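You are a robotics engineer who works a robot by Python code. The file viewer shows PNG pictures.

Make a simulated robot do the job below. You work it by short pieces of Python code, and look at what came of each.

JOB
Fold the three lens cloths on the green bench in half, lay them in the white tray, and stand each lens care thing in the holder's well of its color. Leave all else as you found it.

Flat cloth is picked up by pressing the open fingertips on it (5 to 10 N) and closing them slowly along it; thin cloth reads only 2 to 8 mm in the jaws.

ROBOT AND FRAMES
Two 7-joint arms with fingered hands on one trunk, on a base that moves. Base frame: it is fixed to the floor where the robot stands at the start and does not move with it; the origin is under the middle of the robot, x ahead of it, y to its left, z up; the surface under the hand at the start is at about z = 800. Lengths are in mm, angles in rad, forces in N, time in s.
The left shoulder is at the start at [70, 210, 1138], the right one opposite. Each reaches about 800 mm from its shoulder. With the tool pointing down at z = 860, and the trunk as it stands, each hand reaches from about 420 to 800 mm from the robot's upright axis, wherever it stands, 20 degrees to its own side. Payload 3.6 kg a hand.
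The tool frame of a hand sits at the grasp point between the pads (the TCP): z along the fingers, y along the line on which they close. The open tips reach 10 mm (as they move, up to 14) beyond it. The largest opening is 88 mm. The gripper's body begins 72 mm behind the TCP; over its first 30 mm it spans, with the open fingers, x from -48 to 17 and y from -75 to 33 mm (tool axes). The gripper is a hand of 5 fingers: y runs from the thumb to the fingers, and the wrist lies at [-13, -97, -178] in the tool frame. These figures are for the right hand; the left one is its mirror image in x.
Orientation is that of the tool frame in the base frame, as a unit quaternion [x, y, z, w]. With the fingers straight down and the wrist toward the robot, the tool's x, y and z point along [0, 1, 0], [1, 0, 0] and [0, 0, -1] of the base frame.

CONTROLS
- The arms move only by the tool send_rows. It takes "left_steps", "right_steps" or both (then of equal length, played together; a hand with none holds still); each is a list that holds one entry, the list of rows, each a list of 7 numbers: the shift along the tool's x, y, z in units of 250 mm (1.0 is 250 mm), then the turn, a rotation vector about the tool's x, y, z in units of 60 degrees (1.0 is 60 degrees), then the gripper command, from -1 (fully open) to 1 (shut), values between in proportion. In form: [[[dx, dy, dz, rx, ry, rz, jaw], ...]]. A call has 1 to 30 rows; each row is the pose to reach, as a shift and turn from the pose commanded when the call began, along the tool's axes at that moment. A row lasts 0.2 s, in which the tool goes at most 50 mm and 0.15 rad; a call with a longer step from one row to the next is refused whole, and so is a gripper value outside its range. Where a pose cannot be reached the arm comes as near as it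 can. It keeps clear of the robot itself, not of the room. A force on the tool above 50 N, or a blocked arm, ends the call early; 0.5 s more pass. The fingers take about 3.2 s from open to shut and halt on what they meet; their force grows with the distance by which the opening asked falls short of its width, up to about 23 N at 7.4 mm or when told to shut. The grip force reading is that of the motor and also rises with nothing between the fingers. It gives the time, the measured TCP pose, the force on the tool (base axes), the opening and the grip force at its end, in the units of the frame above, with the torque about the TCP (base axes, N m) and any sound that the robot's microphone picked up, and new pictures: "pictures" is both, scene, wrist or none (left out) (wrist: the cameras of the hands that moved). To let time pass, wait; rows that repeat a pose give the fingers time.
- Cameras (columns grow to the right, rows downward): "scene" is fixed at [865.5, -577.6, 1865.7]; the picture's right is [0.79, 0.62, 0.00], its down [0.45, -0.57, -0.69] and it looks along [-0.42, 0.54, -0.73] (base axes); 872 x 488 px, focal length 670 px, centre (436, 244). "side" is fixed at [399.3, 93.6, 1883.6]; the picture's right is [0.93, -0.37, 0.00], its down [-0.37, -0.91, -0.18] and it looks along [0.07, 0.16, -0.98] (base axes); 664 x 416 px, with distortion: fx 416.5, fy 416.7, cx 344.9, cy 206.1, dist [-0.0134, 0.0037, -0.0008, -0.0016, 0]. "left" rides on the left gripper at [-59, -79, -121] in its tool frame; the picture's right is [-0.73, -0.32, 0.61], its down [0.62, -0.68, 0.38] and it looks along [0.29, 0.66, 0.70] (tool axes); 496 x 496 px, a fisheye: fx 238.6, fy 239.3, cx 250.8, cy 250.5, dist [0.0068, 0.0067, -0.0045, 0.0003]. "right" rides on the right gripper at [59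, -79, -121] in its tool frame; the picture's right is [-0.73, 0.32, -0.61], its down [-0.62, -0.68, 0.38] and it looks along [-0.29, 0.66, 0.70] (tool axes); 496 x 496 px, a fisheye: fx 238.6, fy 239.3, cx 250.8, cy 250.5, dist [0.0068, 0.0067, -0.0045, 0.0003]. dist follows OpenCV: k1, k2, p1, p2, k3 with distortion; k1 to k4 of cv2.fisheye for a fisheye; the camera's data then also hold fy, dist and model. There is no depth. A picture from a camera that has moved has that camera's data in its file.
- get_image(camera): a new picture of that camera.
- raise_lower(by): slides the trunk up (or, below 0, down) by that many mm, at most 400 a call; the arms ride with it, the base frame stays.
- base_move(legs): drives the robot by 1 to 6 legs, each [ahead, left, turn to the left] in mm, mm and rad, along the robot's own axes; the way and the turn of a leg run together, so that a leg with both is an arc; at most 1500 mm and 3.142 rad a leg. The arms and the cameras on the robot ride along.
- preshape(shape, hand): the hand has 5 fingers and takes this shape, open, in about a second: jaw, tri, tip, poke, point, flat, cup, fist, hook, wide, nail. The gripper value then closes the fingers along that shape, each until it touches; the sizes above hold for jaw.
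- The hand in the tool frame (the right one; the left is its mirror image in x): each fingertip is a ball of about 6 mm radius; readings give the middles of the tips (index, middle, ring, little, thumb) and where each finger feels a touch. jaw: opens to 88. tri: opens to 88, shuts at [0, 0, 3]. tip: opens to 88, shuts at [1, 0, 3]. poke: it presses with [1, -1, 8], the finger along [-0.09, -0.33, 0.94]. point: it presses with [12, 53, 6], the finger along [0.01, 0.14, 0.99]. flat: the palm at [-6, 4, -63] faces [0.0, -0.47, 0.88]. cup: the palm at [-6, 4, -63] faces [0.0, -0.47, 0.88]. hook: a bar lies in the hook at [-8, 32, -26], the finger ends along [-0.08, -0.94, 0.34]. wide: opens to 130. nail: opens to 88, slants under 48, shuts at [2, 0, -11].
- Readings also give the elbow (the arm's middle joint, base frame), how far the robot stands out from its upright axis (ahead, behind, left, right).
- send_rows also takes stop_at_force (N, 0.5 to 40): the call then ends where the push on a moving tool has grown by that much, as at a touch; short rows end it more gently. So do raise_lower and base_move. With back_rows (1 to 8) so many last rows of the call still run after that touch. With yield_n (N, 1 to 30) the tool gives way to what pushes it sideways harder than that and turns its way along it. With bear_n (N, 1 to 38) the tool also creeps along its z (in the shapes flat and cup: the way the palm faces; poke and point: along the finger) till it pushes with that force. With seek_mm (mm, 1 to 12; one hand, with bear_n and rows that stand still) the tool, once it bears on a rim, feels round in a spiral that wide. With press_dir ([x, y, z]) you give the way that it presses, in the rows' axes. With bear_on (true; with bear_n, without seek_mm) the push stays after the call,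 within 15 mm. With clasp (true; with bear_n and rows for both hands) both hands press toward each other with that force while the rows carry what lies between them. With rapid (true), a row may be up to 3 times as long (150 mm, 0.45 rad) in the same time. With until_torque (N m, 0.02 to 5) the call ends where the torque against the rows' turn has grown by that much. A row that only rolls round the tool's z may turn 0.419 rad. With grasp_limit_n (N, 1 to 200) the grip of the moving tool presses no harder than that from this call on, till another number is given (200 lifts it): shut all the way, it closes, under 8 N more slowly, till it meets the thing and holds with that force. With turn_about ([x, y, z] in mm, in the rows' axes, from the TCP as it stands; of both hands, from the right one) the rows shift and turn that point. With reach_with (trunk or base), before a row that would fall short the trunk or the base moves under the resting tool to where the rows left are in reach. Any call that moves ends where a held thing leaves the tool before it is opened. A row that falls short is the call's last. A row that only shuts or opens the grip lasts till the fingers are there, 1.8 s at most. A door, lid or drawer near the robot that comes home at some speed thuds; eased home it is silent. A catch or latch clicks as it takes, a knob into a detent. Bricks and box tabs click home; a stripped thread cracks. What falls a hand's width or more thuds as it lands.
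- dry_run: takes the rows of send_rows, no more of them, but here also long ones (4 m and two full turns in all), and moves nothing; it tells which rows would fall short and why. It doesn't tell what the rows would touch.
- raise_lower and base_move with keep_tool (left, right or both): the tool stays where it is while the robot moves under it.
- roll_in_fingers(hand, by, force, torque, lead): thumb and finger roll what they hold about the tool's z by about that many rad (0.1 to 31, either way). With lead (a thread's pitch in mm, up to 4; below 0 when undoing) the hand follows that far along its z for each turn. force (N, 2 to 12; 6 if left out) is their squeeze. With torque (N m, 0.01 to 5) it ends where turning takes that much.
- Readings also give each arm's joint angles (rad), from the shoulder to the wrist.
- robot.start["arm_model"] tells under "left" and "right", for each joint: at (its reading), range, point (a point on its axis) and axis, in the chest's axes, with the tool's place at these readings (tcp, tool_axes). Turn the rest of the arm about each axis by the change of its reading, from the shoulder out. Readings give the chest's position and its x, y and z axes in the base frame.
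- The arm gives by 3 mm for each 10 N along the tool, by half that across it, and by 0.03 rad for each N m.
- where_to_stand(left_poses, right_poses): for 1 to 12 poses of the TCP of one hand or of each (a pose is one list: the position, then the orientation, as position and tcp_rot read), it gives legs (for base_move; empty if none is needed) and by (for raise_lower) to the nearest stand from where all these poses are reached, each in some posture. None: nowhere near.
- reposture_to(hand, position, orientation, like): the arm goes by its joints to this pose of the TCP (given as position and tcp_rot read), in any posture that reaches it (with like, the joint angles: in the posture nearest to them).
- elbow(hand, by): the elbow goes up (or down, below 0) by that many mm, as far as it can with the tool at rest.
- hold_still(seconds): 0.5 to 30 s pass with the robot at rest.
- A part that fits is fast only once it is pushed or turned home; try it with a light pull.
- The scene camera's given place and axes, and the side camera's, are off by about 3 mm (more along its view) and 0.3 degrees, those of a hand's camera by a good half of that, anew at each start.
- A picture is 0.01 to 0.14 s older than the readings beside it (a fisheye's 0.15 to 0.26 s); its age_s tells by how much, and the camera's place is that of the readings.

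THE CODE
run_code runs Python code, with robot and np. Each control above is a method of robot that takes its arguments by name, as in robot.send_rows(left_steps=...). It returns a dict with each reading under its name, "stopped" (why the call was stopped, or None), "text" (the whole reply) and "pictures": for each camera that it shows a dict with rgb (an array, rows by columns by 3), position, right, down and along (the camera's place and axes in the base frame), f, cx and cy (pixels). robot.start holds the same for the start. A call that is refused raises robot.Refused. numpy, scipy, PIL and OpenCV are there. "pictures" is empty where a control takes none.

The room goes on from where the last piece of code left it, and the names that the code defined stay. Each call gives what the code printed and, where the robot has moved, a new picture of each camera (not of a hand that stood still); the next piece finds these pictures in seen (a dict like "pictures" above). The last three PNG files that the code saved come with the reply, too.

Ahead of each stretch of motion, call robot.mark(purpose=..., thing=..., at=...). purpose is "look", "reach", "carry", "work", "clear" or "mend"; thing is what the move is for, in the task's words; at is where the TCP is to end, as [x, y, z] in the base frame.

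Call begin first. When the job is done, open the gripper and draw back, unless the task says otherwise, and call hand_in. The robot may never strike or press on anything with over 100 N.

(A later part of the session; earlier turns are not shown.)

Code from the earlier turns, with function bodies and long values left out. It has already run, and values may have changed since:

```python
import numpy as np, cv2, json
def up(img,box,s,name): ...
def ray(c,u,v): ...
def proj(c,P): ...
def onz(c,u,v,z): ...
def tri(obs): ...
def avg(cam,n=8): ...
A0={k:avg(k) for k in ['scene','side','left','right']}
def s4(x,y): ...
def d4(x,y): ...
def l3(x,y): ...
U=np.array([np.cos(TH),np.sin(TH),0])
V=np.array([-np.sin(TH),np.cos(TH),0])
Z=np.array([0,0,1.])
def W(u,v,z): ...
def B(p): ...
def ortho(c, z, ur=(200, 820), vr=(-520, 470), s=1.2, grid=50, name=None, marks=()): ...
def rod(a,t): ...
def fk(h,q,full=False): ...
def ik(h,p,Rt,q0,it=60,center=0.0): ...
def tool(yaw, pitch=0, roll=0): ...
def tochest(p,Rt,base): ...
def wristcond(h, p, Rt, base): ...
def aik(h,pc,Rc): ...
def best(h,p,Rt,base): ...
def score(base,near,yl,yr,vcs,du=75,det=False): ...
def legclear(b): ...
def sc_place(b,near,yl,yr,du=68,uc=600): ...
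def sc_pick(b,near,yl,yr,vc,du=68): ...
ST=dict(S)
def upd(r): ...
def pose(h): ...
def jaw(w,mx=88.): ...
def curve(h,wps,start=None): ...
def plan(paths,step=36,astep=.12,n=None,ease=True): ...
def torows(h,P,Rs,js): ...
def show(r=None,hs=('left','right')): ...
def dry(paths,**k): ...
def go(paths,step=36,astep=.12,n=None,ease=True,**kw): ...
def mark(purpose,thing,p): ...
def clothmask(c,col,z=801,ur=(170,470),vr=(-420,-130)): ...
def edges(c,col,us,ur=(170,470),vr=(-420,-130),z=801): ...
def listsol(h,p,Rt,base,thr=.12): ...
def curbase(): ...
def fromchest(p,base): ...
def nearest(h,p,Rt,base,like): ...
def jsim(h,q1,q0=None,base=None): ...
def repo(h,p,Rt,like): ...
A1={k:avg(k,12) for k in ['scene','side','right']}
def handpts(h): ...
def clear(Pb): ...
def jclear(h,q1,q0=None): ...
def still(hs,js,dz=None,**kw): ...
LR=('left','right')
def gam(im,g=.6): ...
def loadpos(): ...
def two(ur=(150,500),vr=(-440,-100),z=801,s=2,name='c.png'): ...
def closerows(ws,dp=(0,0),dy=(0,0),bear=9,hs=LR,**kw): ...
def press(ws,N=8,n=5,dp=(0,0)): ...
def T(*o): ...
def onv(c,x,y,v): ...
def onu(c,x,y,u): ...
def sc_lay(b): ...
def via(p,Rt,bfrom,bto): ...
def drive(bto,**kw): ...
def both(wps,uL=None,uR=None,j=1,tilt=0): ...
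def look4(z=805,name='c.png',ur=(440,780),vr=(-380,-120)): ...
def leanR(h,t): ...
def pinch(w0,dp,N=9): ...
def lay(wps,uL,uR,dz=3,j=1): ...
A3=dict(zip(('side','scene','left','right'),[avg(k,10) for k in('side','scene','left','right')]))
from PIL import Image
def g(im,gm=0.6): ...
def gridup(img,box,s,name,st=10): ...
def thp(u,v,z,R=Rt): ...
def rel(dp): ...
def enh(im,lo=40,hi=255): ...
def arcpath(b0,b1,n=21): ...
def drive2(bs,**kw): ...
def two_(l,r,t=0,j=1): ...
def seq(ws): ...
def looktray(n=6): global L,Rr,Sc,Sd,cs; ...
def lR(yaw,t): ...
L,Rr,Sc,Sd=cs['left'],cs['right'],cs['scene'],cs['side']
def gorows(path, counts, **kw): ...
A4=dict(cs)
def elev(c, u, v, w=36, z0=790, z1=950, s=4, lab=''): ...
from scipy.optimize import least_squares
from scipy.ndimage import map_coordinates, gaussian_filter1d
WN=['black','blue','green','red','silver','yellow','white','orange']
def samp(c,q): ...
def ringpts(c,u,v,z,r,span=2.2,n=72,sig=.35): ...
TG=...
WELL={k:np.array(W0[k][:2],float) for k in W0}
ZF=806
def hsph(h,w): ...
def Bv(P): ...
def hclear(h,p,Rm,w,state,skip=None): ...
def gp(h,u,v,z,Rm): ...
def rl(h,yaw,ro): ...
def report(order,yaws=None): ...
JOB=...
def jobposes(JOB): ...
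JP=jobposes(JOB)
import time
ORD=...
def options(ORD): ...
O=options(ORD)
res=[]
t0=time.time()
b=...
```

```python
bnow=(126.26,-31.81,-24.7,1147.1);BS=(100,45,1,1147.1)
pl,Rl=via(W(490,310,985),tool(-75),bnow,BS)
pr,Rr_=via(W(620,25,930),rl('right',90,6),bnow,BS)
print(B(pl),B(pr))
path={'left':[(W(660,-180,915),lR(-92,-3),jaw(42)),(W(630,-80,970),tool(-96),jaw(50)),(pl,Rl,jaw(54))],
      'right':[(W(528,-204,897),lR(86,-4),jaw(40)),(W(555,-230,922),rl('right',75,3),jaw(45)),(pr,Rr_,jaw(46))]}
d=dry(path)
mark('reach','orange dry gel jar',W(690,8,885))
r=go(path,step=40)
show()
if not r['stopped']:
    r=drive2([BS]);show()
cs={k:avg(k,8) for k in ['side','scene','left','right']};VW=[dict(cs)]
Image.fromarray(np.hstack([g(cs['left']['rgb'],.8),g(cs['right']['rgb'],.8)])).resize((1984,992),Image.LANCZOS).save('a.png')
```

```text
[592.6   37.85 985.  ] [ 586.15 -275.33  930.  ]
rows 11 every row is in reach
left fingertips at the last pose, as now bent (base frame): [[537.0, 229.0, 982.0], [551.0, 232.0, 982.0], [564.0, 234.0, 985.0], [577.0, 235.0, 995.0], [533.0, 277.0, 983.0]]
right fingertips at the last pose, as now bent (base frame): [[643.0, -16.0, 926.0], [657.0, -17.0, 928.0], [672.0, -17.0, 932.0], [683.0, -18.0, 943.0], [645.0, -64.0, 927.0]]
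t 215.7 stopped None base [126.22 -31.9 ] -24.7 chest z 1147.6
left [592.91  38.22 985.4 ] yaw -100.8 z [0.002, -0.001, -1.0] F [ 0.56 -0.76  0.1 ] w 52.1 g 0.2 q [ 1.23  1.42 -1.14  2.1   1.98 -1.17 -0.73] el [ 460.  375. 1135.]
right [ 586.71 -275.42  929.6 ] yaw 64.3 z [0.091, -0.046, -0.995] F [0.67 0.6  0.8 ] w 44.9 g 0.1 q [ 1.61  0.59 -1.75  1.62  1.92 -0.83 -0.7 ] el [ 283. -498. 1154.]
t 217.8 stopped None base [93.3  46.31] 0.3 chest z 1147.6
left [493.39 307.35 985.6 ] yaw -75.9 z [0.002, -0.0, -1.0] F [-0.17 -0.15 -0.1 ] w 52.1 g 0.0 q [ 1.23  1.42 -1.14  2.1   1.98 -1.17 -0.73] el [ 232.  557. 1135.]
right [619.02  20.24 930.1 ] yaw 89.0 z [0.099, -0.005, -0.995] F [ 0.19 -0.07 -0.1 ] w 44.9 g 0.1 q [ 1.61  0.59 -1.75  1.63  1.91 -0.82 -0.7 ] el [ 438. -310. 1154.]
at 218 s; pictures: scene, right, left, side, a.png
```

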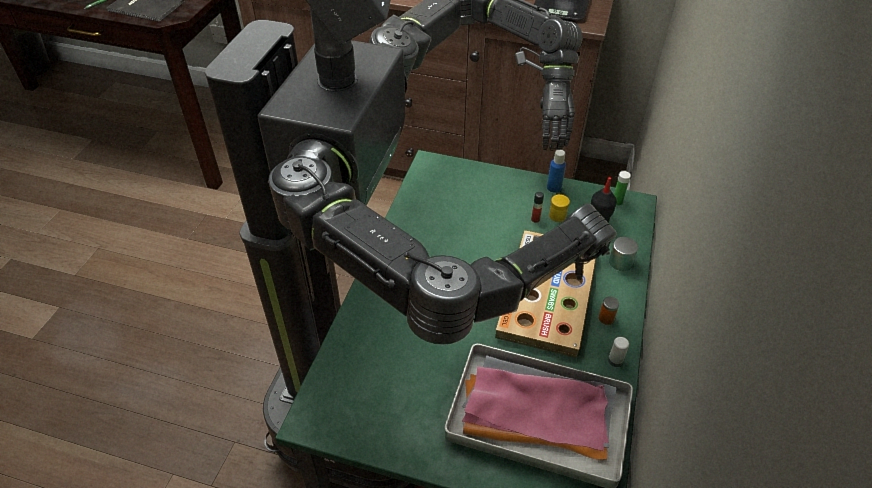

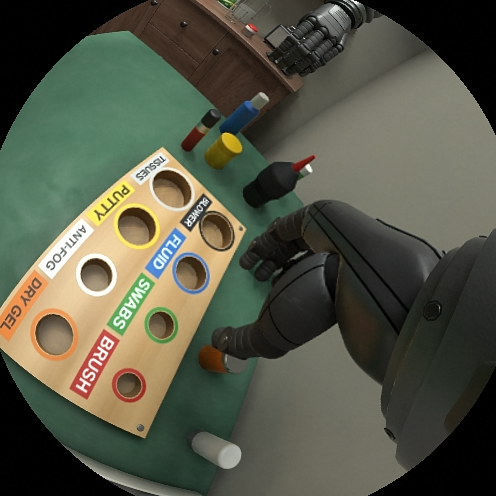

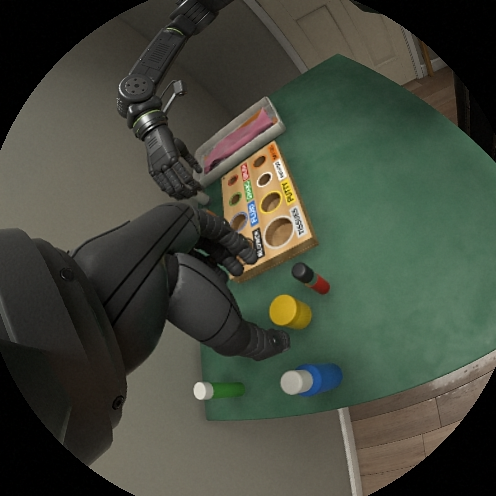

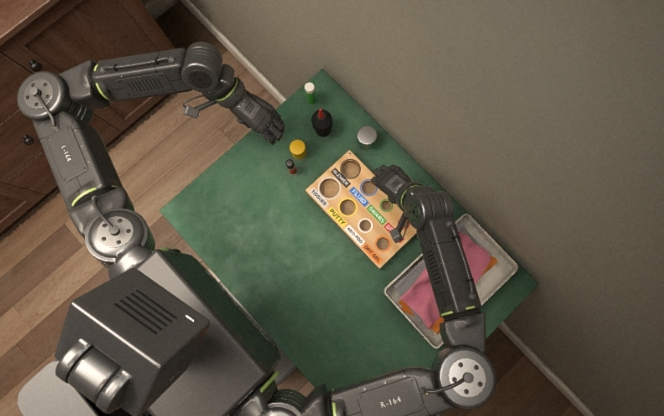

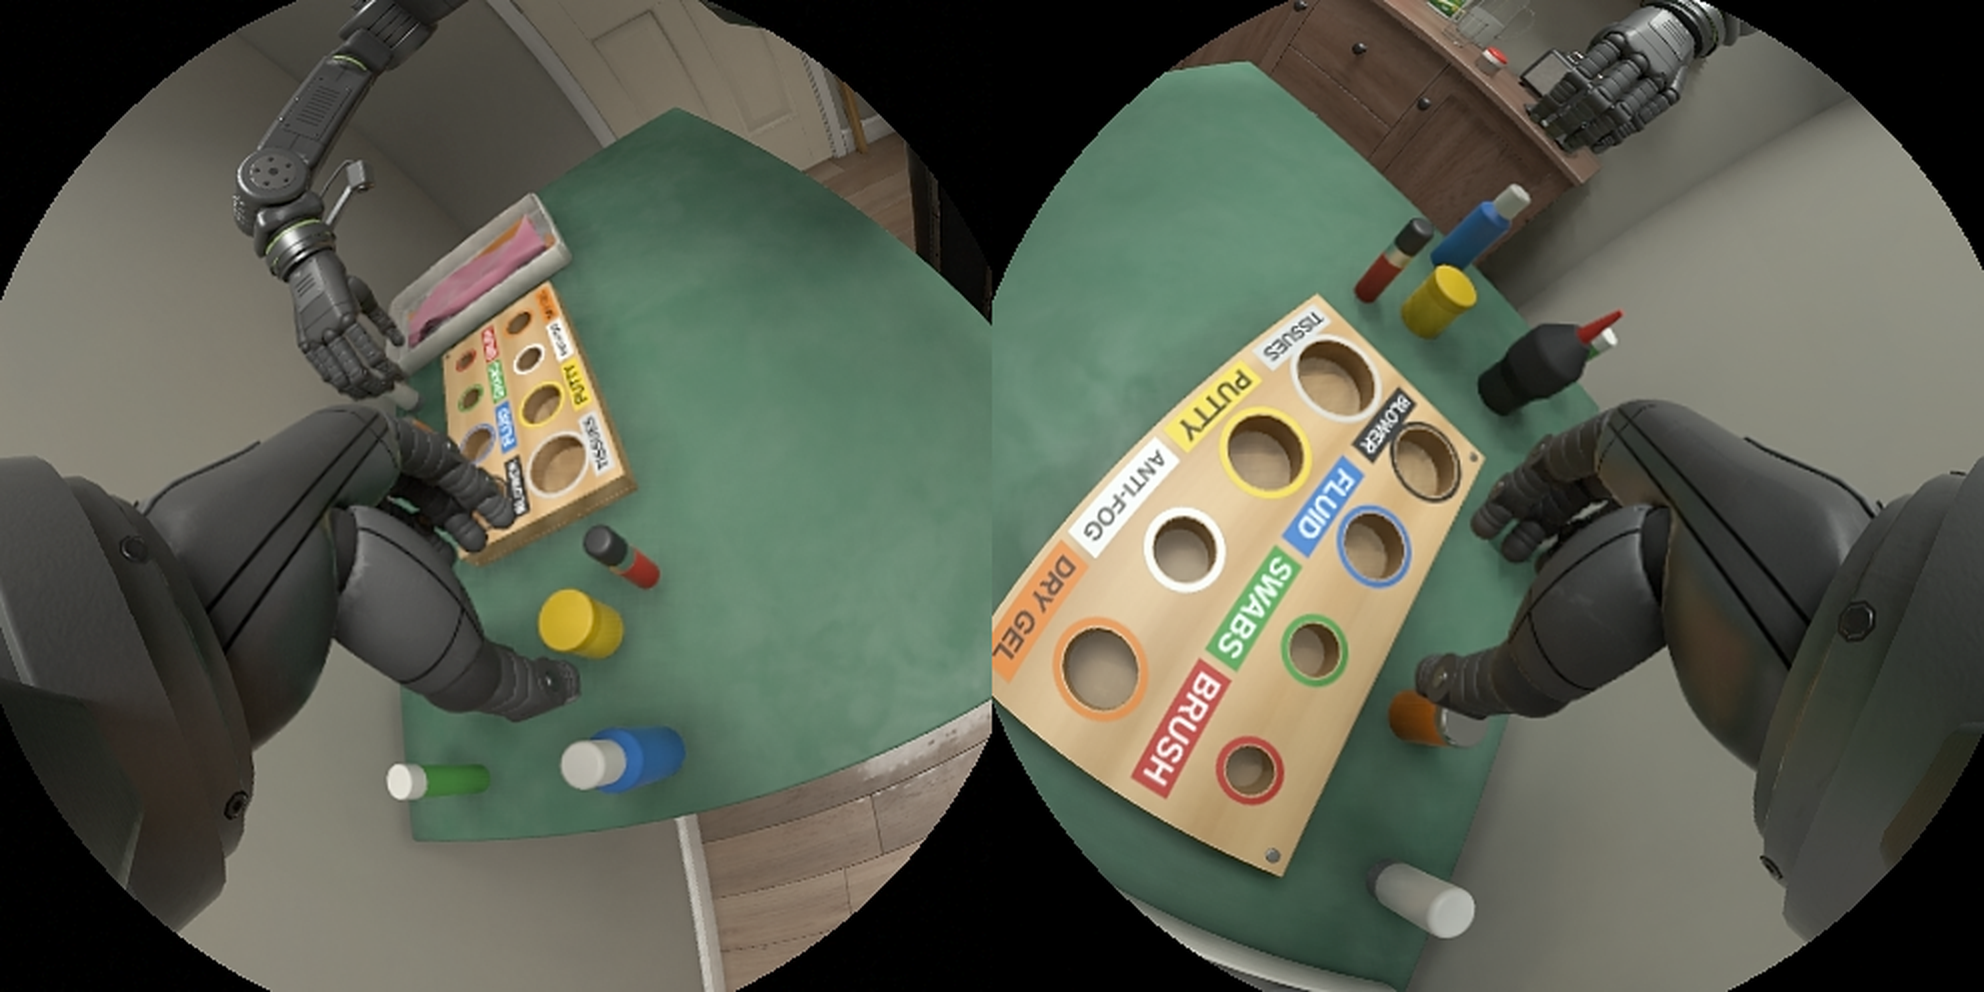

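```python
def samp1(c,q):
    q=np.asarray(q,np.float32);sh=q.shape[:-1];q=q.reshape(-1,sh[-1],2) if len(sh)>1 else q.reshape(1,-1,2)
    if 'f32' not in c:c['f32']=c['rgb'].astype(np.float32)
    return cv2.remap(c['f32'],q[...,0],q[...,1],cv2.INTER_CUBIC).reshape(*sh,3)
RO={'black':27,'blue':22.8,'green':17.4,'red':15.6,'silver':30,'yellow':25,'white':19.5,'orange':21}
def ringfit(c,k,u,v,z=829,search=8,n=90,excl=None):
    a=np.arange(n)*2*np.pi/n;D=np.cos(a)[:,None]*U+np.sin(a)[:,None]*V;r=RO[k]
    if search:
        bs=(-1,0,0)
        for du in np.arange(-search,search+.1,1):
            for dv in np.arange(-search,search+.1,1):
                P=W(u+du,v+dv,z)+np.array([r-1.7,r+1.7])[None,:,None]*D[::3,None,:]
                I=np.log(samp1(c,proj(c,P)).clip(1)+12);d=(I[:,0]-I[:,1])
                m=np.median(d,0);s=np.percentile(d@m/(np.linalg.norm(m)+1e-6),30)*RS[k](m)
                if s>bs[0]:bs=(s,du,dv)
        u+=bs[1];v+=bs[2]
    for it in range(3):
        rr=np.arange(-3.,3.01,.1);P=W(u,v,z)+(r+rr)[None,:,None]*D[:,None,:];q=proj(c,P)
        I=samp1(c,q);d=np.median(I[:,8:14].mean(1)-I[:,-14:-8].mean(1),0);d/=np.linalg.norm(d)
        G=-gaussian_filter1d(I@d,4,axis=1,order=1)[:,12:-12];kk=G.argmax(1);gm=G.max(1)
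        ok=(kk>0)&(kk<G.shape[1]-1)&(gm>.45*np.percentile(gm,70))
        if excl is not None: ok&=~excl(P[np.arange(n),kk+12])
        if ok.sum()<12:return None
        e=rr[kk+12];A=np.c_[np.cos(a),np.sin(a),np.ones(n)]
        f=least_squares(lambda x:(A@x-e)[ok],[0,0,0.],loss='cauchy',f_scale=.25);u+=f.x[0];v+=f.x[1]
    res=(A@f.x-e)[ok];good=np.abs(res)<.5
    return dict(u=u,v=v,r=r+f.x[2],n=int(good.sum()),rms=float(np.sqrt((res[good]**2).mean())) if good.any() else 9,px=proj(c,W(u,v,z)),edge=q[np.arange(n),kk+12][ok][good])
# sign tests for the ring colour against wood (log R,G,B differences)
RS={'black':lambda m:1. if m.sum()<0 else 0,'blue':lambda m:1. if m[2]>m[0] else 0,'green':lambda m:1. if m[1]>m[0] else 0,'red':lambda m:1. if m[0]>m[1] else 0,
    'silver':lambda m:1. if m[2]>0 else 0,'white':lambda m:1. if m[2]>0 else 0,'yellow':lambda m:1. if (m[2]<m[0] and m[0]>-.05) else 0,'orange':lambda m:1. if (m[2]<m[0] and m[0]>-.08) else 0}
OBS=[]
def addview(name,cam,c,ks=WN,search=7,minn=50):
    for k in ks:
        f=ringfit(c,k,*WELL[k],search=search)
        if f is None:print(name,k,'none');continue
        use=f['n']>=minn and abs(f['r']-RO[k])<1.2
        print(name,k,'%.2f %.2f r %.2f n %d rms %.2f'%(f['u'],f['v'],f['r'],f['n'],f['rms']),'' if use else 'DROP')
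        if use:OBS.append((name,cam,c,k,f))
addview('V0R','right',VW[0]['right'])
addview('A0R','right',A0['right'],['green','red','white','orange'])
addview('A0L','left',A0['left'])
addview('V0L','left',VW[0]['left'],['silver','yellow','white','orange','green','red'])
addview('A4R','right',A4['right'],['silver','yellow','white','blue'],search=10)
addview('sc','scene',A1['scene']);addview('sd','side',A1['side'])
```

```text
V0R black 611.14 136.94 r 27.20 n 73 rms 0.25 
V0R blue 611.44 67.37 r 22.80 n 90 rms 0.18 
V0R green 611.68 1.52 r 17.26 n 90 rms 0.09 
V0R red 611.83 -63.16 r 15.53 n 90 rms 0.10 
V0R silver 535.76 136.51 r 30.22 n 70 rms 0.24 
V0R yellow 535.78 67.08 r 25.02 n 90 rms 0.13 
V0R white 535.98 1.42 r 19.02 n 90 rms 0.11 
V0R orange 536.12 -63.21 r 20.83 n 90 rms 0.08 
A0R green 611.64 4.87 r 17.16 n 90 rms 0.11 
A0R red 611.88 -59.28 r 15.37 n 90 rms 0.12 
A0R white 536.15 4.79 r 18.96 n 90 rms 0.16 
A0R orange 536.26 -59.39 r 20.80 n 90 rms 0.10 
A0L black 611.26 138.67 r 26.83 n 67 rms 0.24 
A0L blue 610.83 70.63 r 22.45 n 71 rms 0.23 
A0L green 611.01 5.97 r 17.04 n 67 rms 0.24 
A0L red 610.44 -57.44 r 15.27 n 63 rms 0.24 
A0L silver 536.90 139.13 r 29.59 n 63 rms 0.21 
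A0L yellow 536.53 70.98 r 24.36 n 78 rms 0.24 
A0L white 536.23 6.47 r 18.54 n 80 rms 0.23 
A0L orange 536.17 -56.81 r 20.77 n 58 rms 0.24 
V0L silver 536.34 138.35 r 29.87 n 45 rms 0.26 DROP
V0L yellow 535.84 69.37 r 24.36 n 46 rms 0.26 DROP
V0L white 535.42 4.38 r 18.73 n 54 rms 0.24 
V0L orange 540.04 -57.78 r 20.77 n 20 rms 0.24 DROP
V0L green 610.55 3.04 r 17.39 n 39 rms 0.19 DROP
V0L red 609.92 -60.69 r 15.47 n 36 rms 0.25 DROP
A4R silver 540.71 136.74 r 29.72 n 13 rms 0.20 DROP
A4R yellow 541.99 73.74 r 24.75 n 14 rms 0.24 DROP
A4R white 537.72 7.51 r 19.36 n 67 rms 0.23 
A4R blue 614.80 75.78 r 23.17 n 43 rms 0.24 DROP
sc black 610.50 136.72 r 26.88 n 67 rms 0.22 
sc blue 610.37 67.98 r 22.52 n 76 rms 0.20 
sc green 610.47 3.06 r 17.08 n 78 rms 0.17 
sc red 610.26 -60.80 r 15.23 n 84 rms 0.16 
sc silver 535.93 136.64 r 29.61 n 53 rms 0.23 
sc yellow 535.66 68.25 r 24.45 n 64 rms 0.26 
sc white 535.55 3.23 r 18.94 n 74 rms 0.25 
sc orange 535.56 -60.41 r 20.77 n 82 rms 0.21 
sd black 613.14 139.90 r 27.24 n 73 rms 0.24 
sd blue 613.31 71.17 r 22.73 n 83 rms 0.21 
sd green 613.21 6.01 r 17.37 n 79 rms 0.23 
sd red 613.03 -58.79 r 15.39 n 77 rms 0.21 
sd silver 538.46 140.09 r 30.38 n 50 rms 0.26 
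sd yellow 542.30 69.11 r 24.64 n 24 rms 0.29 DROP
sd white 537.92 5.92 r 19.25 n 79 rms 0.24 
sd orange 537.53 -58.02 r 21.01 n 46 rms 0.21 DROP
at 218 s; pictures: none, as the robot has not moved
```

```python
from scipy.spatial.transform import Rotation as Ro
CN=['left','right','scene','side']
def adj(c,x):
    M=np.stack([c['right'],c['down'],c['along']],1);d=dict(c)
    d['position']=c['position']+M@x[:3];M2=M@Ro.from_rotvec(np.radians(x[3:6])).as_matrix()
    d['right'],d['down'],d['along']=M2.T;return d
def runBA(pv=(.5,.06),verbose=True):
    names=sorted({o[0] for o in OBS if o[1] in LR})
    def unpack(x): return x[:16].reshape(8,2),x[16],x[17:41].reshape(4,6),x[41:].reshape(-1,6)
    def res(x):
        w,z,co,vo=unpack(x);r=[]
        for nm,cam,c,k,f in OBS:
            off=co[CN.index(cam)]+(vo[names.index(nm)] if cam in LR else 0)
            r+=list((proj(adj(c,off),W(*w[WN.index(k)],z))-f['px'])/(.15 if f['rms']<.2 else .25))
        for i in range(4): r+=list(co[i,:3]/(1.2 if i<2 else 2.5))+list(co[i,3:]/(.12 if i<2 else .2))
        for v_ in vo: r+=list(v_[:3]/pv[0])+list(v_[3:]/pv[1])
        return np.array(r)
    x0=np.r_[np.array([WELL[k] for k in WN]).ravel(),829,np.zeros(24+6*len(names))]
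    f=least_squares(res,x0,loss='soft_l1',f_scale=2);w,z,co,vo=unpack(f.x)
    sd=np.sqrt(np.diag(np.linalg.inv(f.jac.T@f.jac)))
    if verbose:
        print('z %.2f +- %.2f'%(z,sd[16]),'cost',round(f.cost,1),'n',len(f.fun));print({k:w[i].round(2).tolist() for i,k in enumerate(WN)},sd[:2])
        for i in range(4):print(CN[i],co[i].round(2))
        for n_,v_ in zip(names,vo):print(n_,v_.round(2))
    return {k:w[i] for i,k in enumerate(WN)},z,{CN[i]:co[i] for i in range(4)}
WB,ZB,CO=runBA()
```

```text
z 829.19 +- 1.32 cost 11.2 n 126
{'black': [611.84, 137.08], 'blue': [611.92, 68.37], 'green': [612.03, 3.18], 'red': [612.02, -60.76], 'silver': [537.24, 137.11], 'yellow': [537.05, 68.33], 'white': [537.06, 3.26], 'orange': [537.08, -60.63]} [0.64 0.65]
left [-0.3  -0.53 -1.37 -0.01 -0.   -0.12]
right [-0.11 -0.17  2.83 -0.09 -0.03  0.08]
scene [ 0.49  0.53 -1.24  0.    0.03 -0.1 ]
side [ 0.39  0.76  0.93 -0.1   0.04 -0.05]
A0L [ 0.29 -0.41 -0.33  0.03  0.04 -0.02]
A0R [ 0.07  0.14 -0.24 -0.02 -0.01 -0.  ]
A4R [-0.34  0.11  0.11 -0.01 -0.03 -0.01]
V0L [-0.35  0.3   0.11 -0.04 -0.04 -0.01]
V0R [ 0.24 -0.29  0.49  0.    0.03  0.03]
at 218 s; pictures: none, as the robot has not moved
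```

```python
def cam(c,name): return adj(c,CO[name])
def sil_edges(c,p0,ax,r,s0,s1,n=14,span=3.,sides=(1,-1)):
    "edge pixels along the two outline lines of a cylinder (base p0, axis ax)"
    out=[]
    ss=np.linspace(s0,s1,n);C=p0+ss[:,None]*ax
    d=c['position']-p0;d=d-(d@ax)*ax;D=np.linalg.norm(d);d/=D;e=np.cross(ax,d);ca=r/D;sa=np.sqrt(1-ca*ca)
    rr=np.arange(-span-1.2,span+1.21,.1)
    for sg in sides:
        nrm=d*ca+sg*e*sa;P=C[:,None,:]+(r+rr)[None,:,None]*nrm;q=proj(c,P);I=np.sqrt(samp1(c,q).clip(0))
        G=np.linalg.norm(gaussian_filter1d(I,4,axis=1,order=1),axis=2)[:,12:-12];k=G.argmax(1);gm=G.max(1)
        for i in range(n):
            if 0<k[i]<G.shape[1]-1: out.append((sg,q[i,k[i]+12],gm[i],ss[i],rr[k[i]+12]))
    return out
def raydist(c,px,p0,ax):
    d=ray(c,*px);n=np.cross(d,ax);n/=np.linalg.norm(n);return abs((c['position']-p0)@n)
def fitcyl(views,u,v,r,s0,s1,z=800,span=4.,fixr=False,pr=True):
    for it in range(3):
        E=[]
        for c in views:
            e=sil_edges(c,W(u,v,z),Z,r,s0,s1,span=span if it==0 else 2.)
            wgt=c['f']/np.linalg.norm(c['position']-W(u,v,z))
            for sg,px,gm,s,dr in e:
                d=ray(c,*px);n=np.cross(d,Z);n/=np.linalg.norm(n);E.append((c['position'],n,wgt,id(c)))
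        O_=np.array([e[0] for e in E]);N=np.array([e[1] for e in E]);w=np.array([e[2] for e in E])
        f=least_squares(lambda x:np.r_[w*(np.abs(((O_-W(x[0],x[1],0))*N).sum(1))-x[2]),(x[2]-r)*(30 if fixr else .3)],[u,v,r],loss='cauchy',f_scale=.3);u,v,r=f.x
    if pr:print('  u %.2f v %.2f d %.2f'%(u,v,2*r),'inl',int((np.abs(f.fun)<.5).sum()),'/',len(E))
    return u,v,r
def overlay(c,k,u,v,zb,box=None,s=6,ax=Z,extra=()):
    t=TG[k];a=np.linspace(0,2*np.pi,60);e1=np.cross(ax,V);e1/=np.linalg.norm(e1);e2=np.cross(ax,e1);D=np.cos(a)[:,None]*e1+np.sin(a)[:,None]*e2
    Q=[proj(c,W(u,v,zb)+zz*ax+rr*D) for z0,z1,rr in t['prof'] for zz in(z0,z1)]+[proj(c,x) for x in extra]
    A=np.concatenate(Q)
    if box is None:
        m=(A.min(0)+A.max(0))/2;h=(A.max(0)-A.min(0)).max()/2+8;box=(int(m[0]-h),int(m[1]-h),int(m[0]-h)+int(2*h),int(m[1]-h)+int(2*h));s=420/int(2*h)
    x0,y0,x1,y1=box;M=np.array([[s,0,(-x0+.5)*s-.5],[0,s,(-y0+.5)*s-.5]]);im=cv2.warpAffine(g(c['rgb'],.7),M,(int(round((x1-x0)*s)),int(round((y1-y0)*s))),flags=cv2.INTER_CUBIC)
    for q in Q:
        for p in q@M[:,:2].T+M[:,2]: cv2.circle(im,(int(p[0]*16),int(p[1]*16)),14,(255,0,255),-1,cv2.LINE_AA,4)
    return im
VV={'V0R':cam(VW[0]['right'],'right'),'V0L':cam(VW[0]['left'],'left'),'A0R':cam(A0['right'],'right'),'A0L':cam(A0['left'],'left'),'A3L':cam(A3['left'],'left'),'A4R':cam(A4['right'],'right'),'sc':cam(A1['scene'],'scene'),'sd':cam(A1['side'],'side')}
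USE={'orange':(['A0R','A0L','sc','V0R'],8,42),'white':(['A0R','A0L','sc','V0R'],14,50),'silver':(['A0L','A4R','sc','sd'],8,42),'yellow':(['V0L','V0R','A3L','A0L','sc'],5,34),
     'red':(['V0L','V0R','A0L','sc'],5,70),'green':(['V0L','A3L','sc','sd'],8,64),'blue':(['V0L','A3L','V0R','sc'],8,70),'black':(['V0R','A3L','A0L','sc'],4,24)}
for k,(vs,s0,s1) in USE.items():
    print(k);t=TG[k];u,v,r=fitcyl([VV[n] for n in vs],t['u'],t['v'],t['prof'][0][2],s0,s1);t['u'],t['v'],t['rfit']=u,v,r
Image.fromarray(np.vstack([np.hstack([overlay(VV[n],k,TG[k]['u'],TG[k]['v'],800) for n in USE[k][0][:4]]) for k in ['orange','white','silver']])).save('a.png')
Image.fromarray(np.vstack([np.hstack([overlay(VV[n],k,TG[k]['u'],TG[k]['v'],800) for n in USE[k][0][:4]]) for k in ['yellow','red','green']])).save('b.png')
Image.fromarray(np.vstack([np.hstack([overlay(VV[n],k,TG[k]['u'],TG[k]['v'],800) for n in USE[k][0][:4]]) for k in ['blue','black']])).save('c.png')
```

```text
orange
  u 689.72 v 8.47 d 29.99 inl 61 / 96
white
  u 716.65 v -86.53 d 27.93 inl 94 / 110
silver
  u 700.43 v 168.07 d 48.86 inl 92 / 100
yellow
  u 548.31 v 271.18 d 36.38 inl 83 / 99
red
  u 502.02 v 244.10 d 19.07 inl 94 / 109
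green
  u 677.23 v 354.40 d 25.99 inl 52 / 65
blue
  u 523.45 v 360.82 d 33.76 inl 65 / 80
black
  u 639.22 v 270.82 d 42.22 inl 72 / 85
at 218 s; pictures: a.png, b.png, c.png
```

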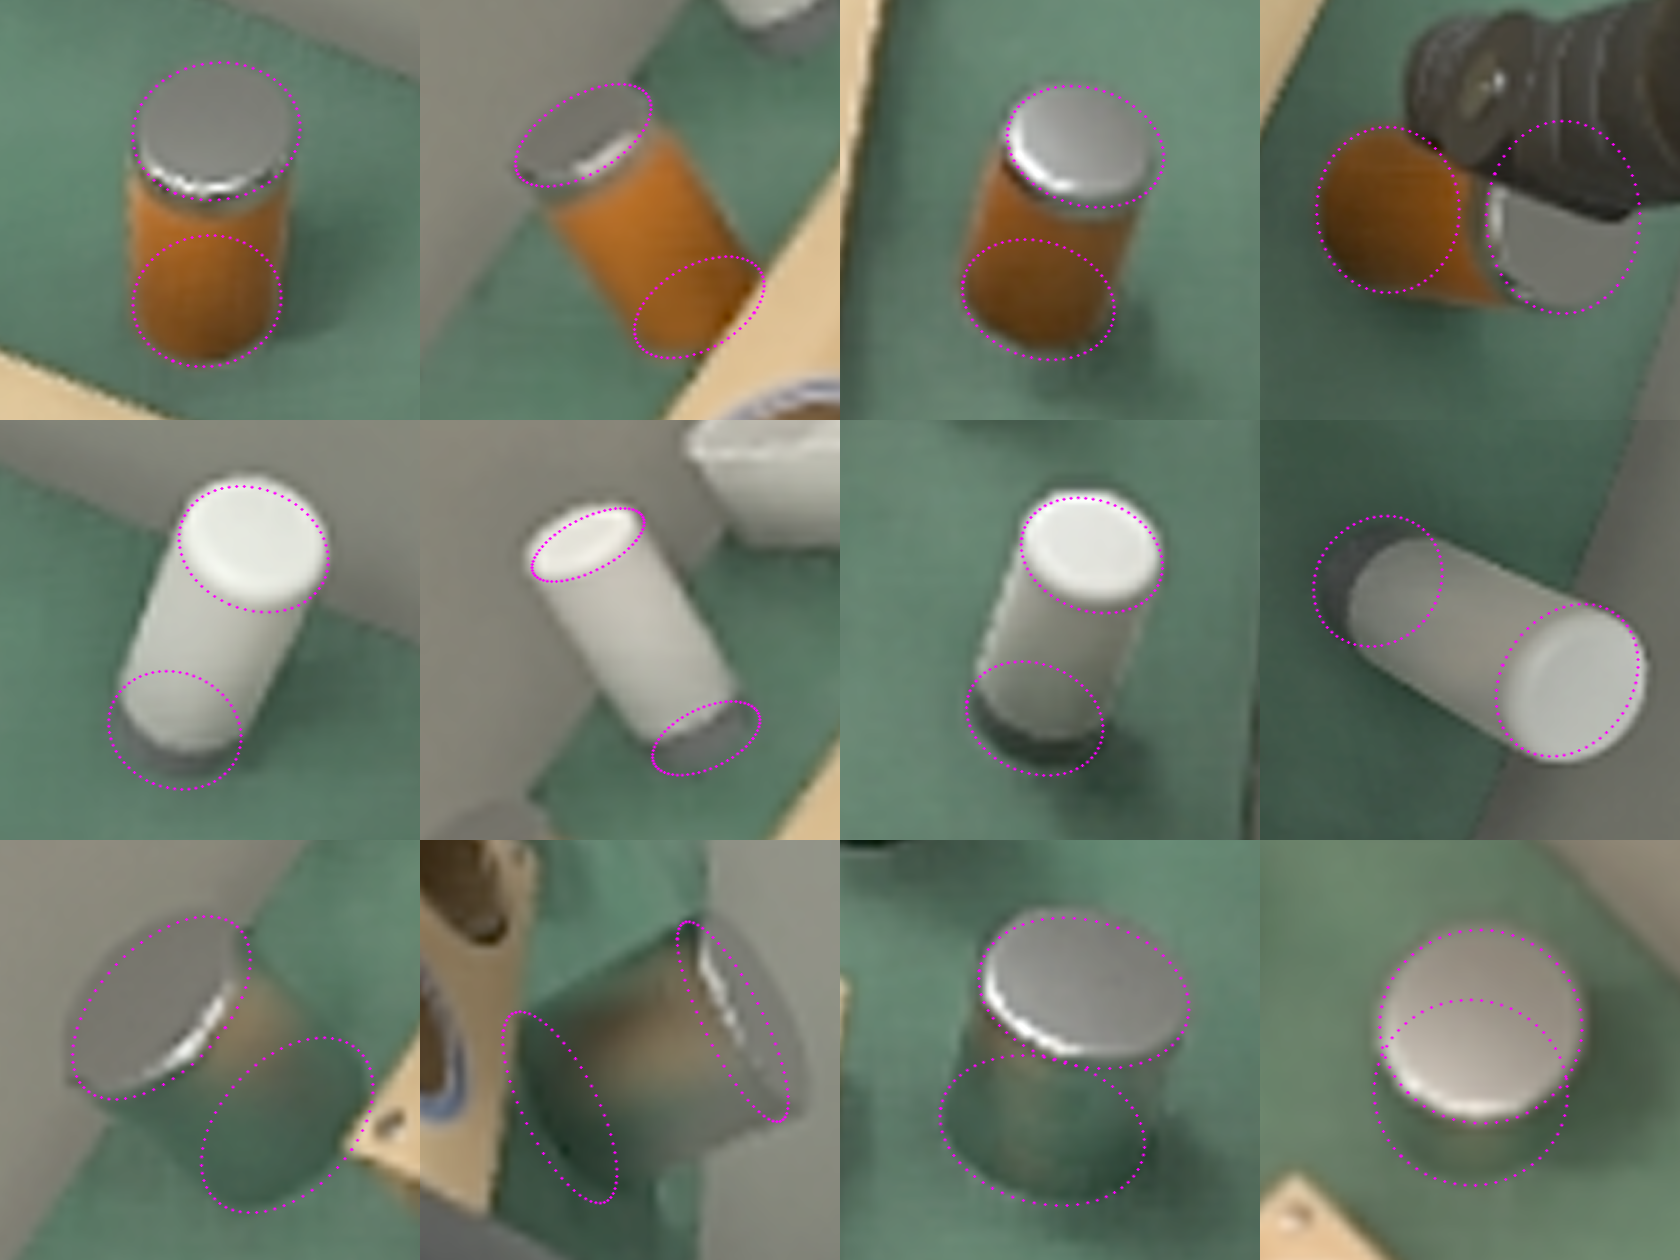

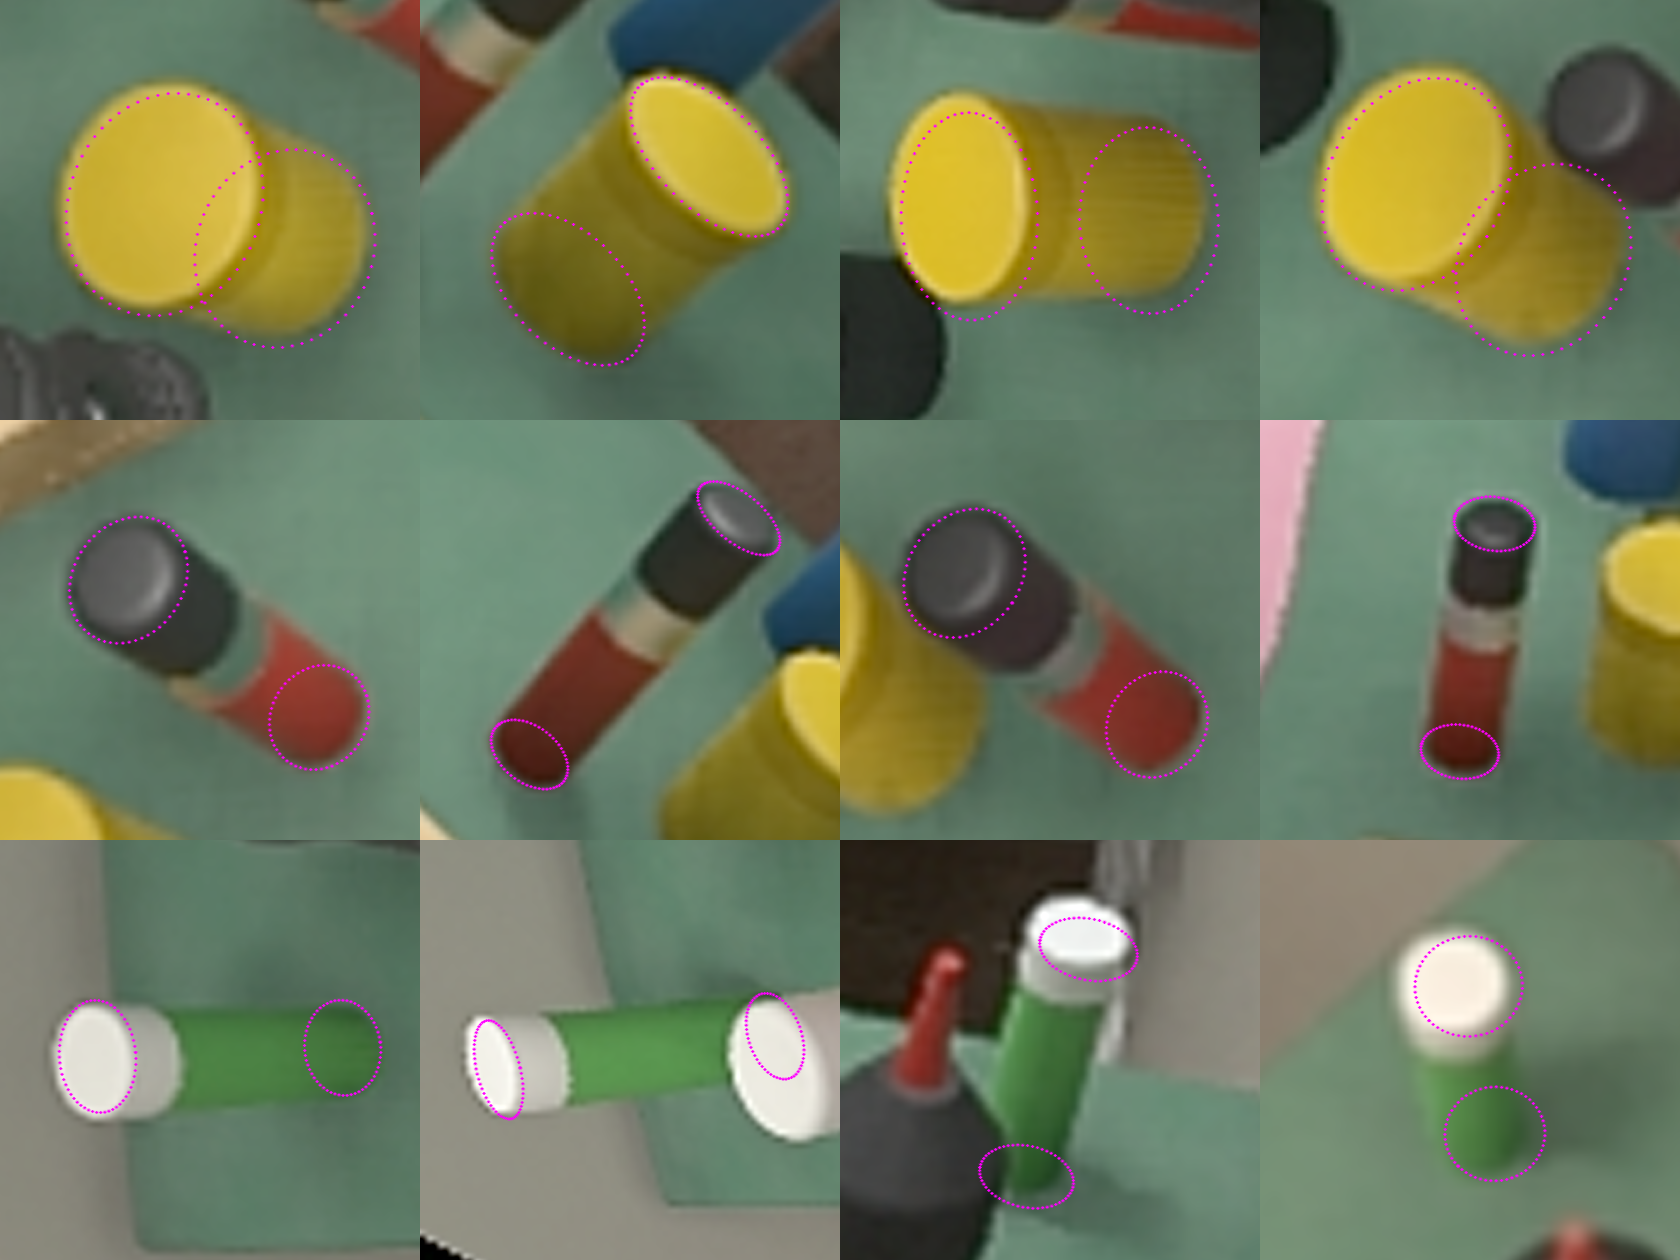

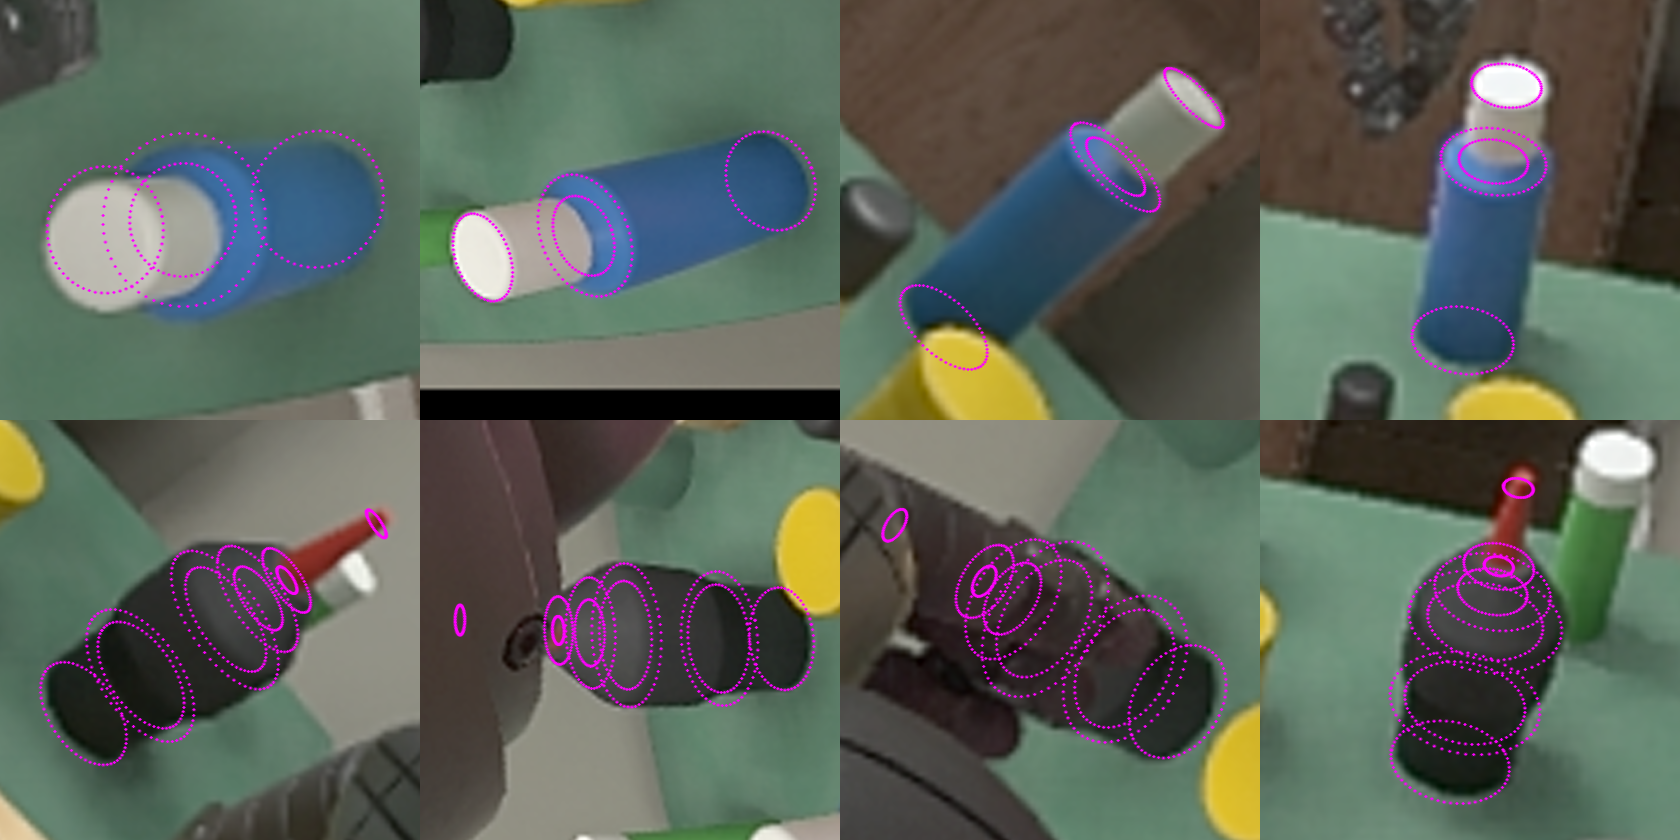

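```python
WELL={k:WB[k].copy() for k in WB};ZT=829.2
STATE={k:(TG[k]['u'],TG[k]['v'],800) for k in TG}
NAME={'orange':'orange dry gel jar','white':'white anti-fog stick','silver':'silver tissues tin','yellow':'yellow putty tub','red':'red brush','green':'green swabs tube','black':'black blower','blue':'blue fluid bottle'}
def checkpath(h,path,w,skip=None,step=36,held=None):
    P,Rs,js=plan({h:path},step=8,astep=.03)[h];m=[hclear(h,p,Rm,w,STATE,skip) for p,Rm in zip(P,Rs)]
    i=int(np.argmin([x[0] for x in m]));b=curbase();mg=min(best(h,p,Rm,b)[0] for p,Rm in zip(P[::3],Rs[::3]))
    print('clear %.0f %s at'%m[i],B(P[i]).round(),'margin %.2f'%mg)
def snap(h,n=6):
    global C,Sc,Sd
    C=cam(avg(h,n),h);Sc=cam(avg('scene',n),'scene');Sd=cam(avg('side',n),'side')
def tips(h):
    p,Rm=pose(h);return np.array([B(p+Rm@np.array(t)) for t in ST[h+'_fingertips']])
k='orange';h='right';t=TG[k];RG_=rl(h,90,10);t['zg']=38.5
pg=gp(h,t['u'],t['v'],800+t['zg'],RG_)
path=[(pg+np.array(-10*U+48*Z),RG_,jaw(46)),(pg+22*Z,RG_,jaw(46)),(pg,RG_,jaw(46))]
checkpath(h,path,46,k)
mark('reach',NAME[k],pg)
r=go({h:path},step=30);show(hs=[h]);print(B(pg),tips(h).round(1))
snap(h)
Image.fromarray(np.hstack([overlay(C,k,t['u'],t['v'],800,box=(150,220,330,400),s=5),overlay(Sc,k,t['u'],t['v'],800,box=(570,260,645,335),s=12)])).save('a.png')
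```

```text
clear 29 holder at [687.   8. 841.] margin 0.59
t 219.7 stopped None base [93.24 46.44] 0.3 chest z 1147.0
right [687.16   8.43 841.2 ] yaw 90.2 z [0.172, -0.0, -0.985] F [1.37 0.21 0.1 ] w 45.2 g 0.1 q [ 1.4   0.46 -1.7   1.23  1.96 -0.79 -1.07] el [ 450. -272. 1094.]
[687.23   8.47 841.11] [[682.9  36.2 836.8]
 [696.6  36.4 839.9]
 [710.4  37.  845. ]
 [720.8  39.4 857.8]
 [688.  -22.1 838.5]]
at 220 s; pictures: scene, right, side, a.png
```

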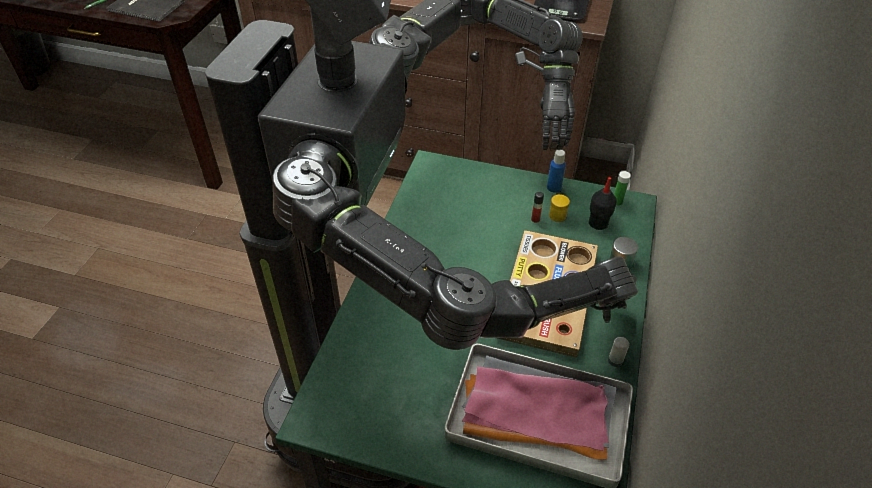

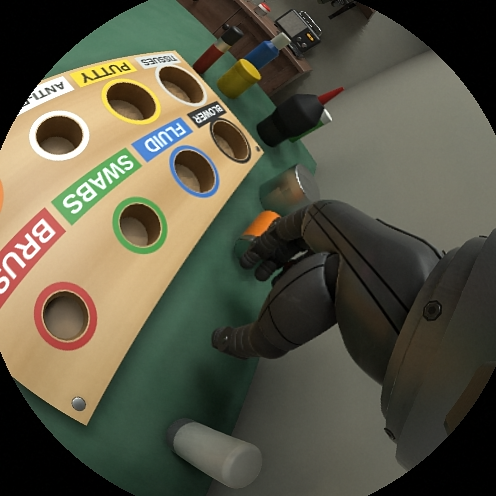

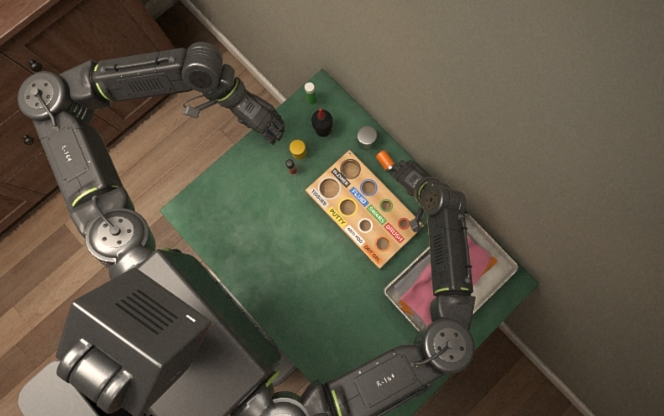

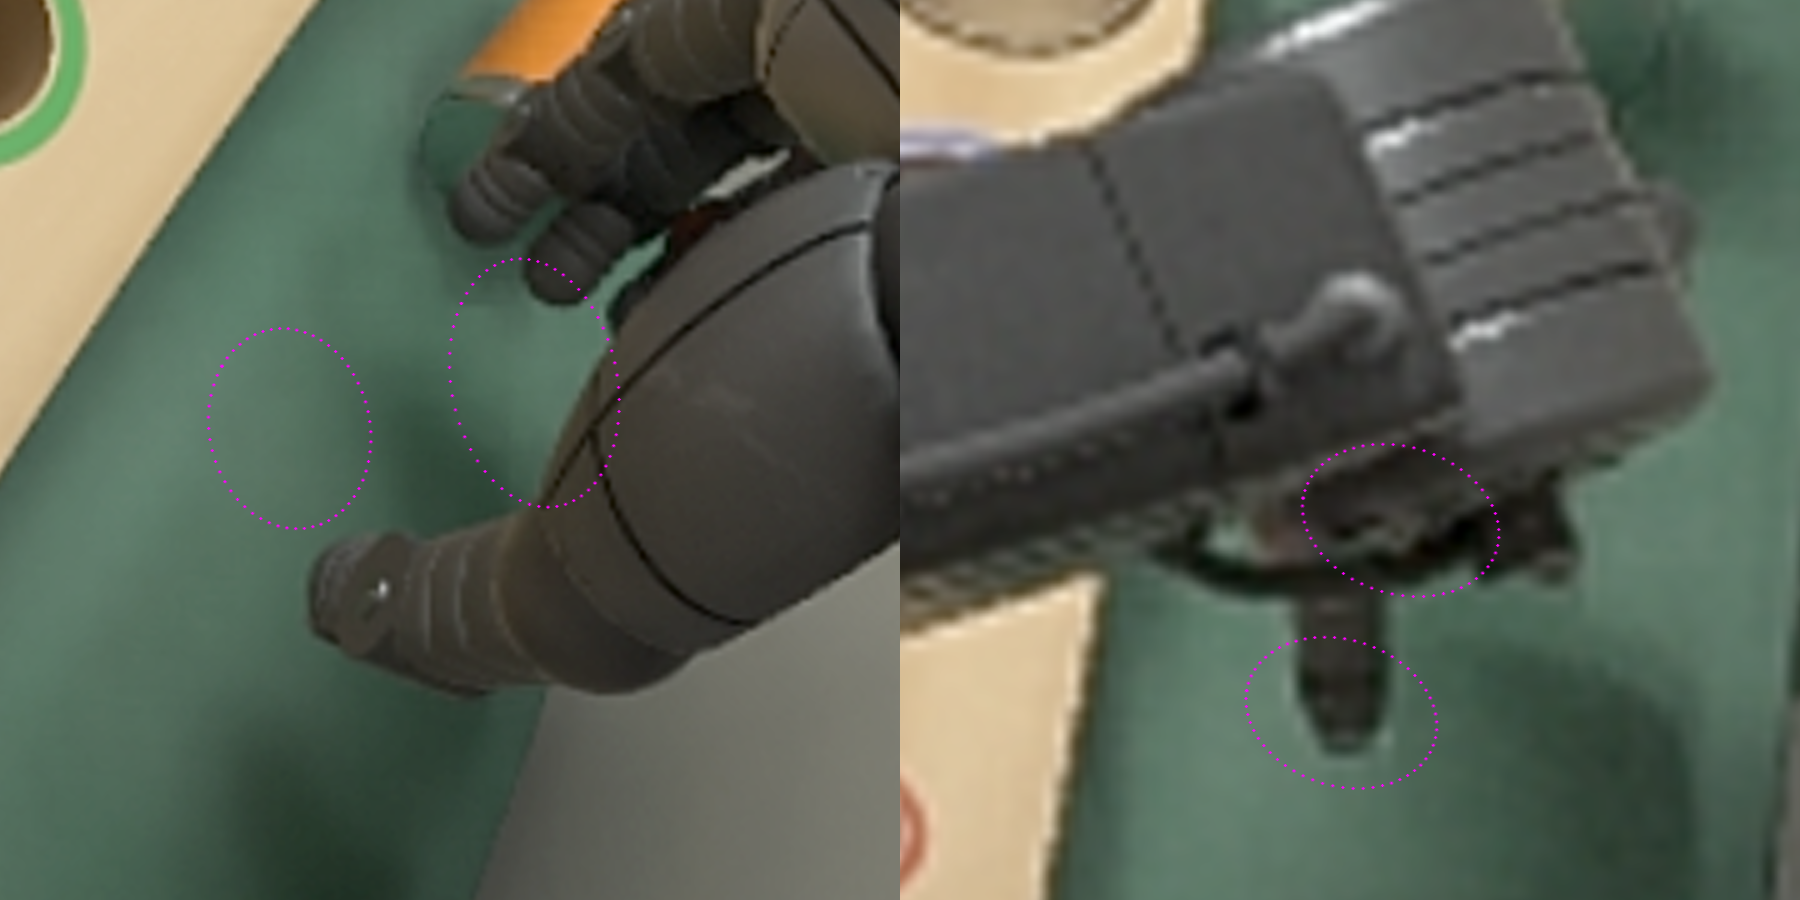

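```python
snap('right',8);CL=cam(avg('left',8),'left');VW.append({'right':C,'left':CL,'side':Sd,'scene':Sc})
a=gridup(g(C['rgb'],.7),(215,150,335,280),7,None);b=gridup(g(Sd['rgb'],.8),(345,115,425,195),11,None)
b=np.pad(b,((0,a.shape[0]-b.shape[0]),(0,0),(0,0)));Image.fromarray(np.hstack([a,b])).save('a.png')
Image.fromarray(np.hstack([ortho(c,815,ur=(620,780),vr=(-20,220),s=3.5,grid=20) for c in (Sd,C)])).save('b.png')
Image.fromarray(g(CL['rgb'],.8)).resize((992,992),Image.LANCZOS).save('c.png')
print(r['text'])
```

```text
time: 219.7
left_position: [346.1, 467.0, 985.7]
left_tcp_rot: [0.952, 0.307, 0.001, 0.0]
left_contact_force: [-0.2, -0.2, 0.3]
left_torque: [0.07, -0.01, 0.0]
left_gripper_width: 52.1
left_grasp_force: 0.0
left_shape: jaw
left_fingertips: [[-5.2, 31.6, 3.4], [8.0, 33.4, 2.7], [22.4, 32.4, 0.4], [36.4, 34.3, -10.6], [-0.2, -33.3, 2.0]]
left_joint angles: [1.227, 1.424, -1.138, 2.101, 1.986, -1.171, -0.73]
left_elbow: [11.0, 603.0, 1135.0]
right_position: [635.8, 260.8, 841.2]
right_tcp_rot: [-0.188, 0.978, 0.016, 0.085]
right_contact_force: [1.2, 0.7, 0.1]
right_torque: [-0.08, 0.14, 0.07]
right_gripper_width: 45.2
right_grasp_force: 0.1
right_shape: jaw
right_fingertips: [[4.9, 27.8, 3.6], [-9.2, 27.9, 2.9], [-23.6, 28.5, 0.3], [-36.1, 30.9, -10.6], [-0.3, -30.5, 2.8]]
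right_joint angles: [1.396, 0.461, -1.702, 1.234, 1.958, -0.787, -1.072]
right_elbow: [518.0, -87.0, 1094.0]
right joints allow a turn about the tool's z of: [0.349, -0.698]
trunk travel left (down, up): [-683.0, 257.0]
robot x, y, heading: [69.6, 77.5, 0.383]
stands out: [630.0, 270.0, 580.0, 390.0]
chest position: [73.3, 80.0, 1147.0]
chest axes: [[0.9272, 0.3745, -0.0027], [-0.3745, 0.9272, -0.001], [0.0022, 0.0019, 1.0]]
at 220 s; pictures: a.png, b.png, c.png
```

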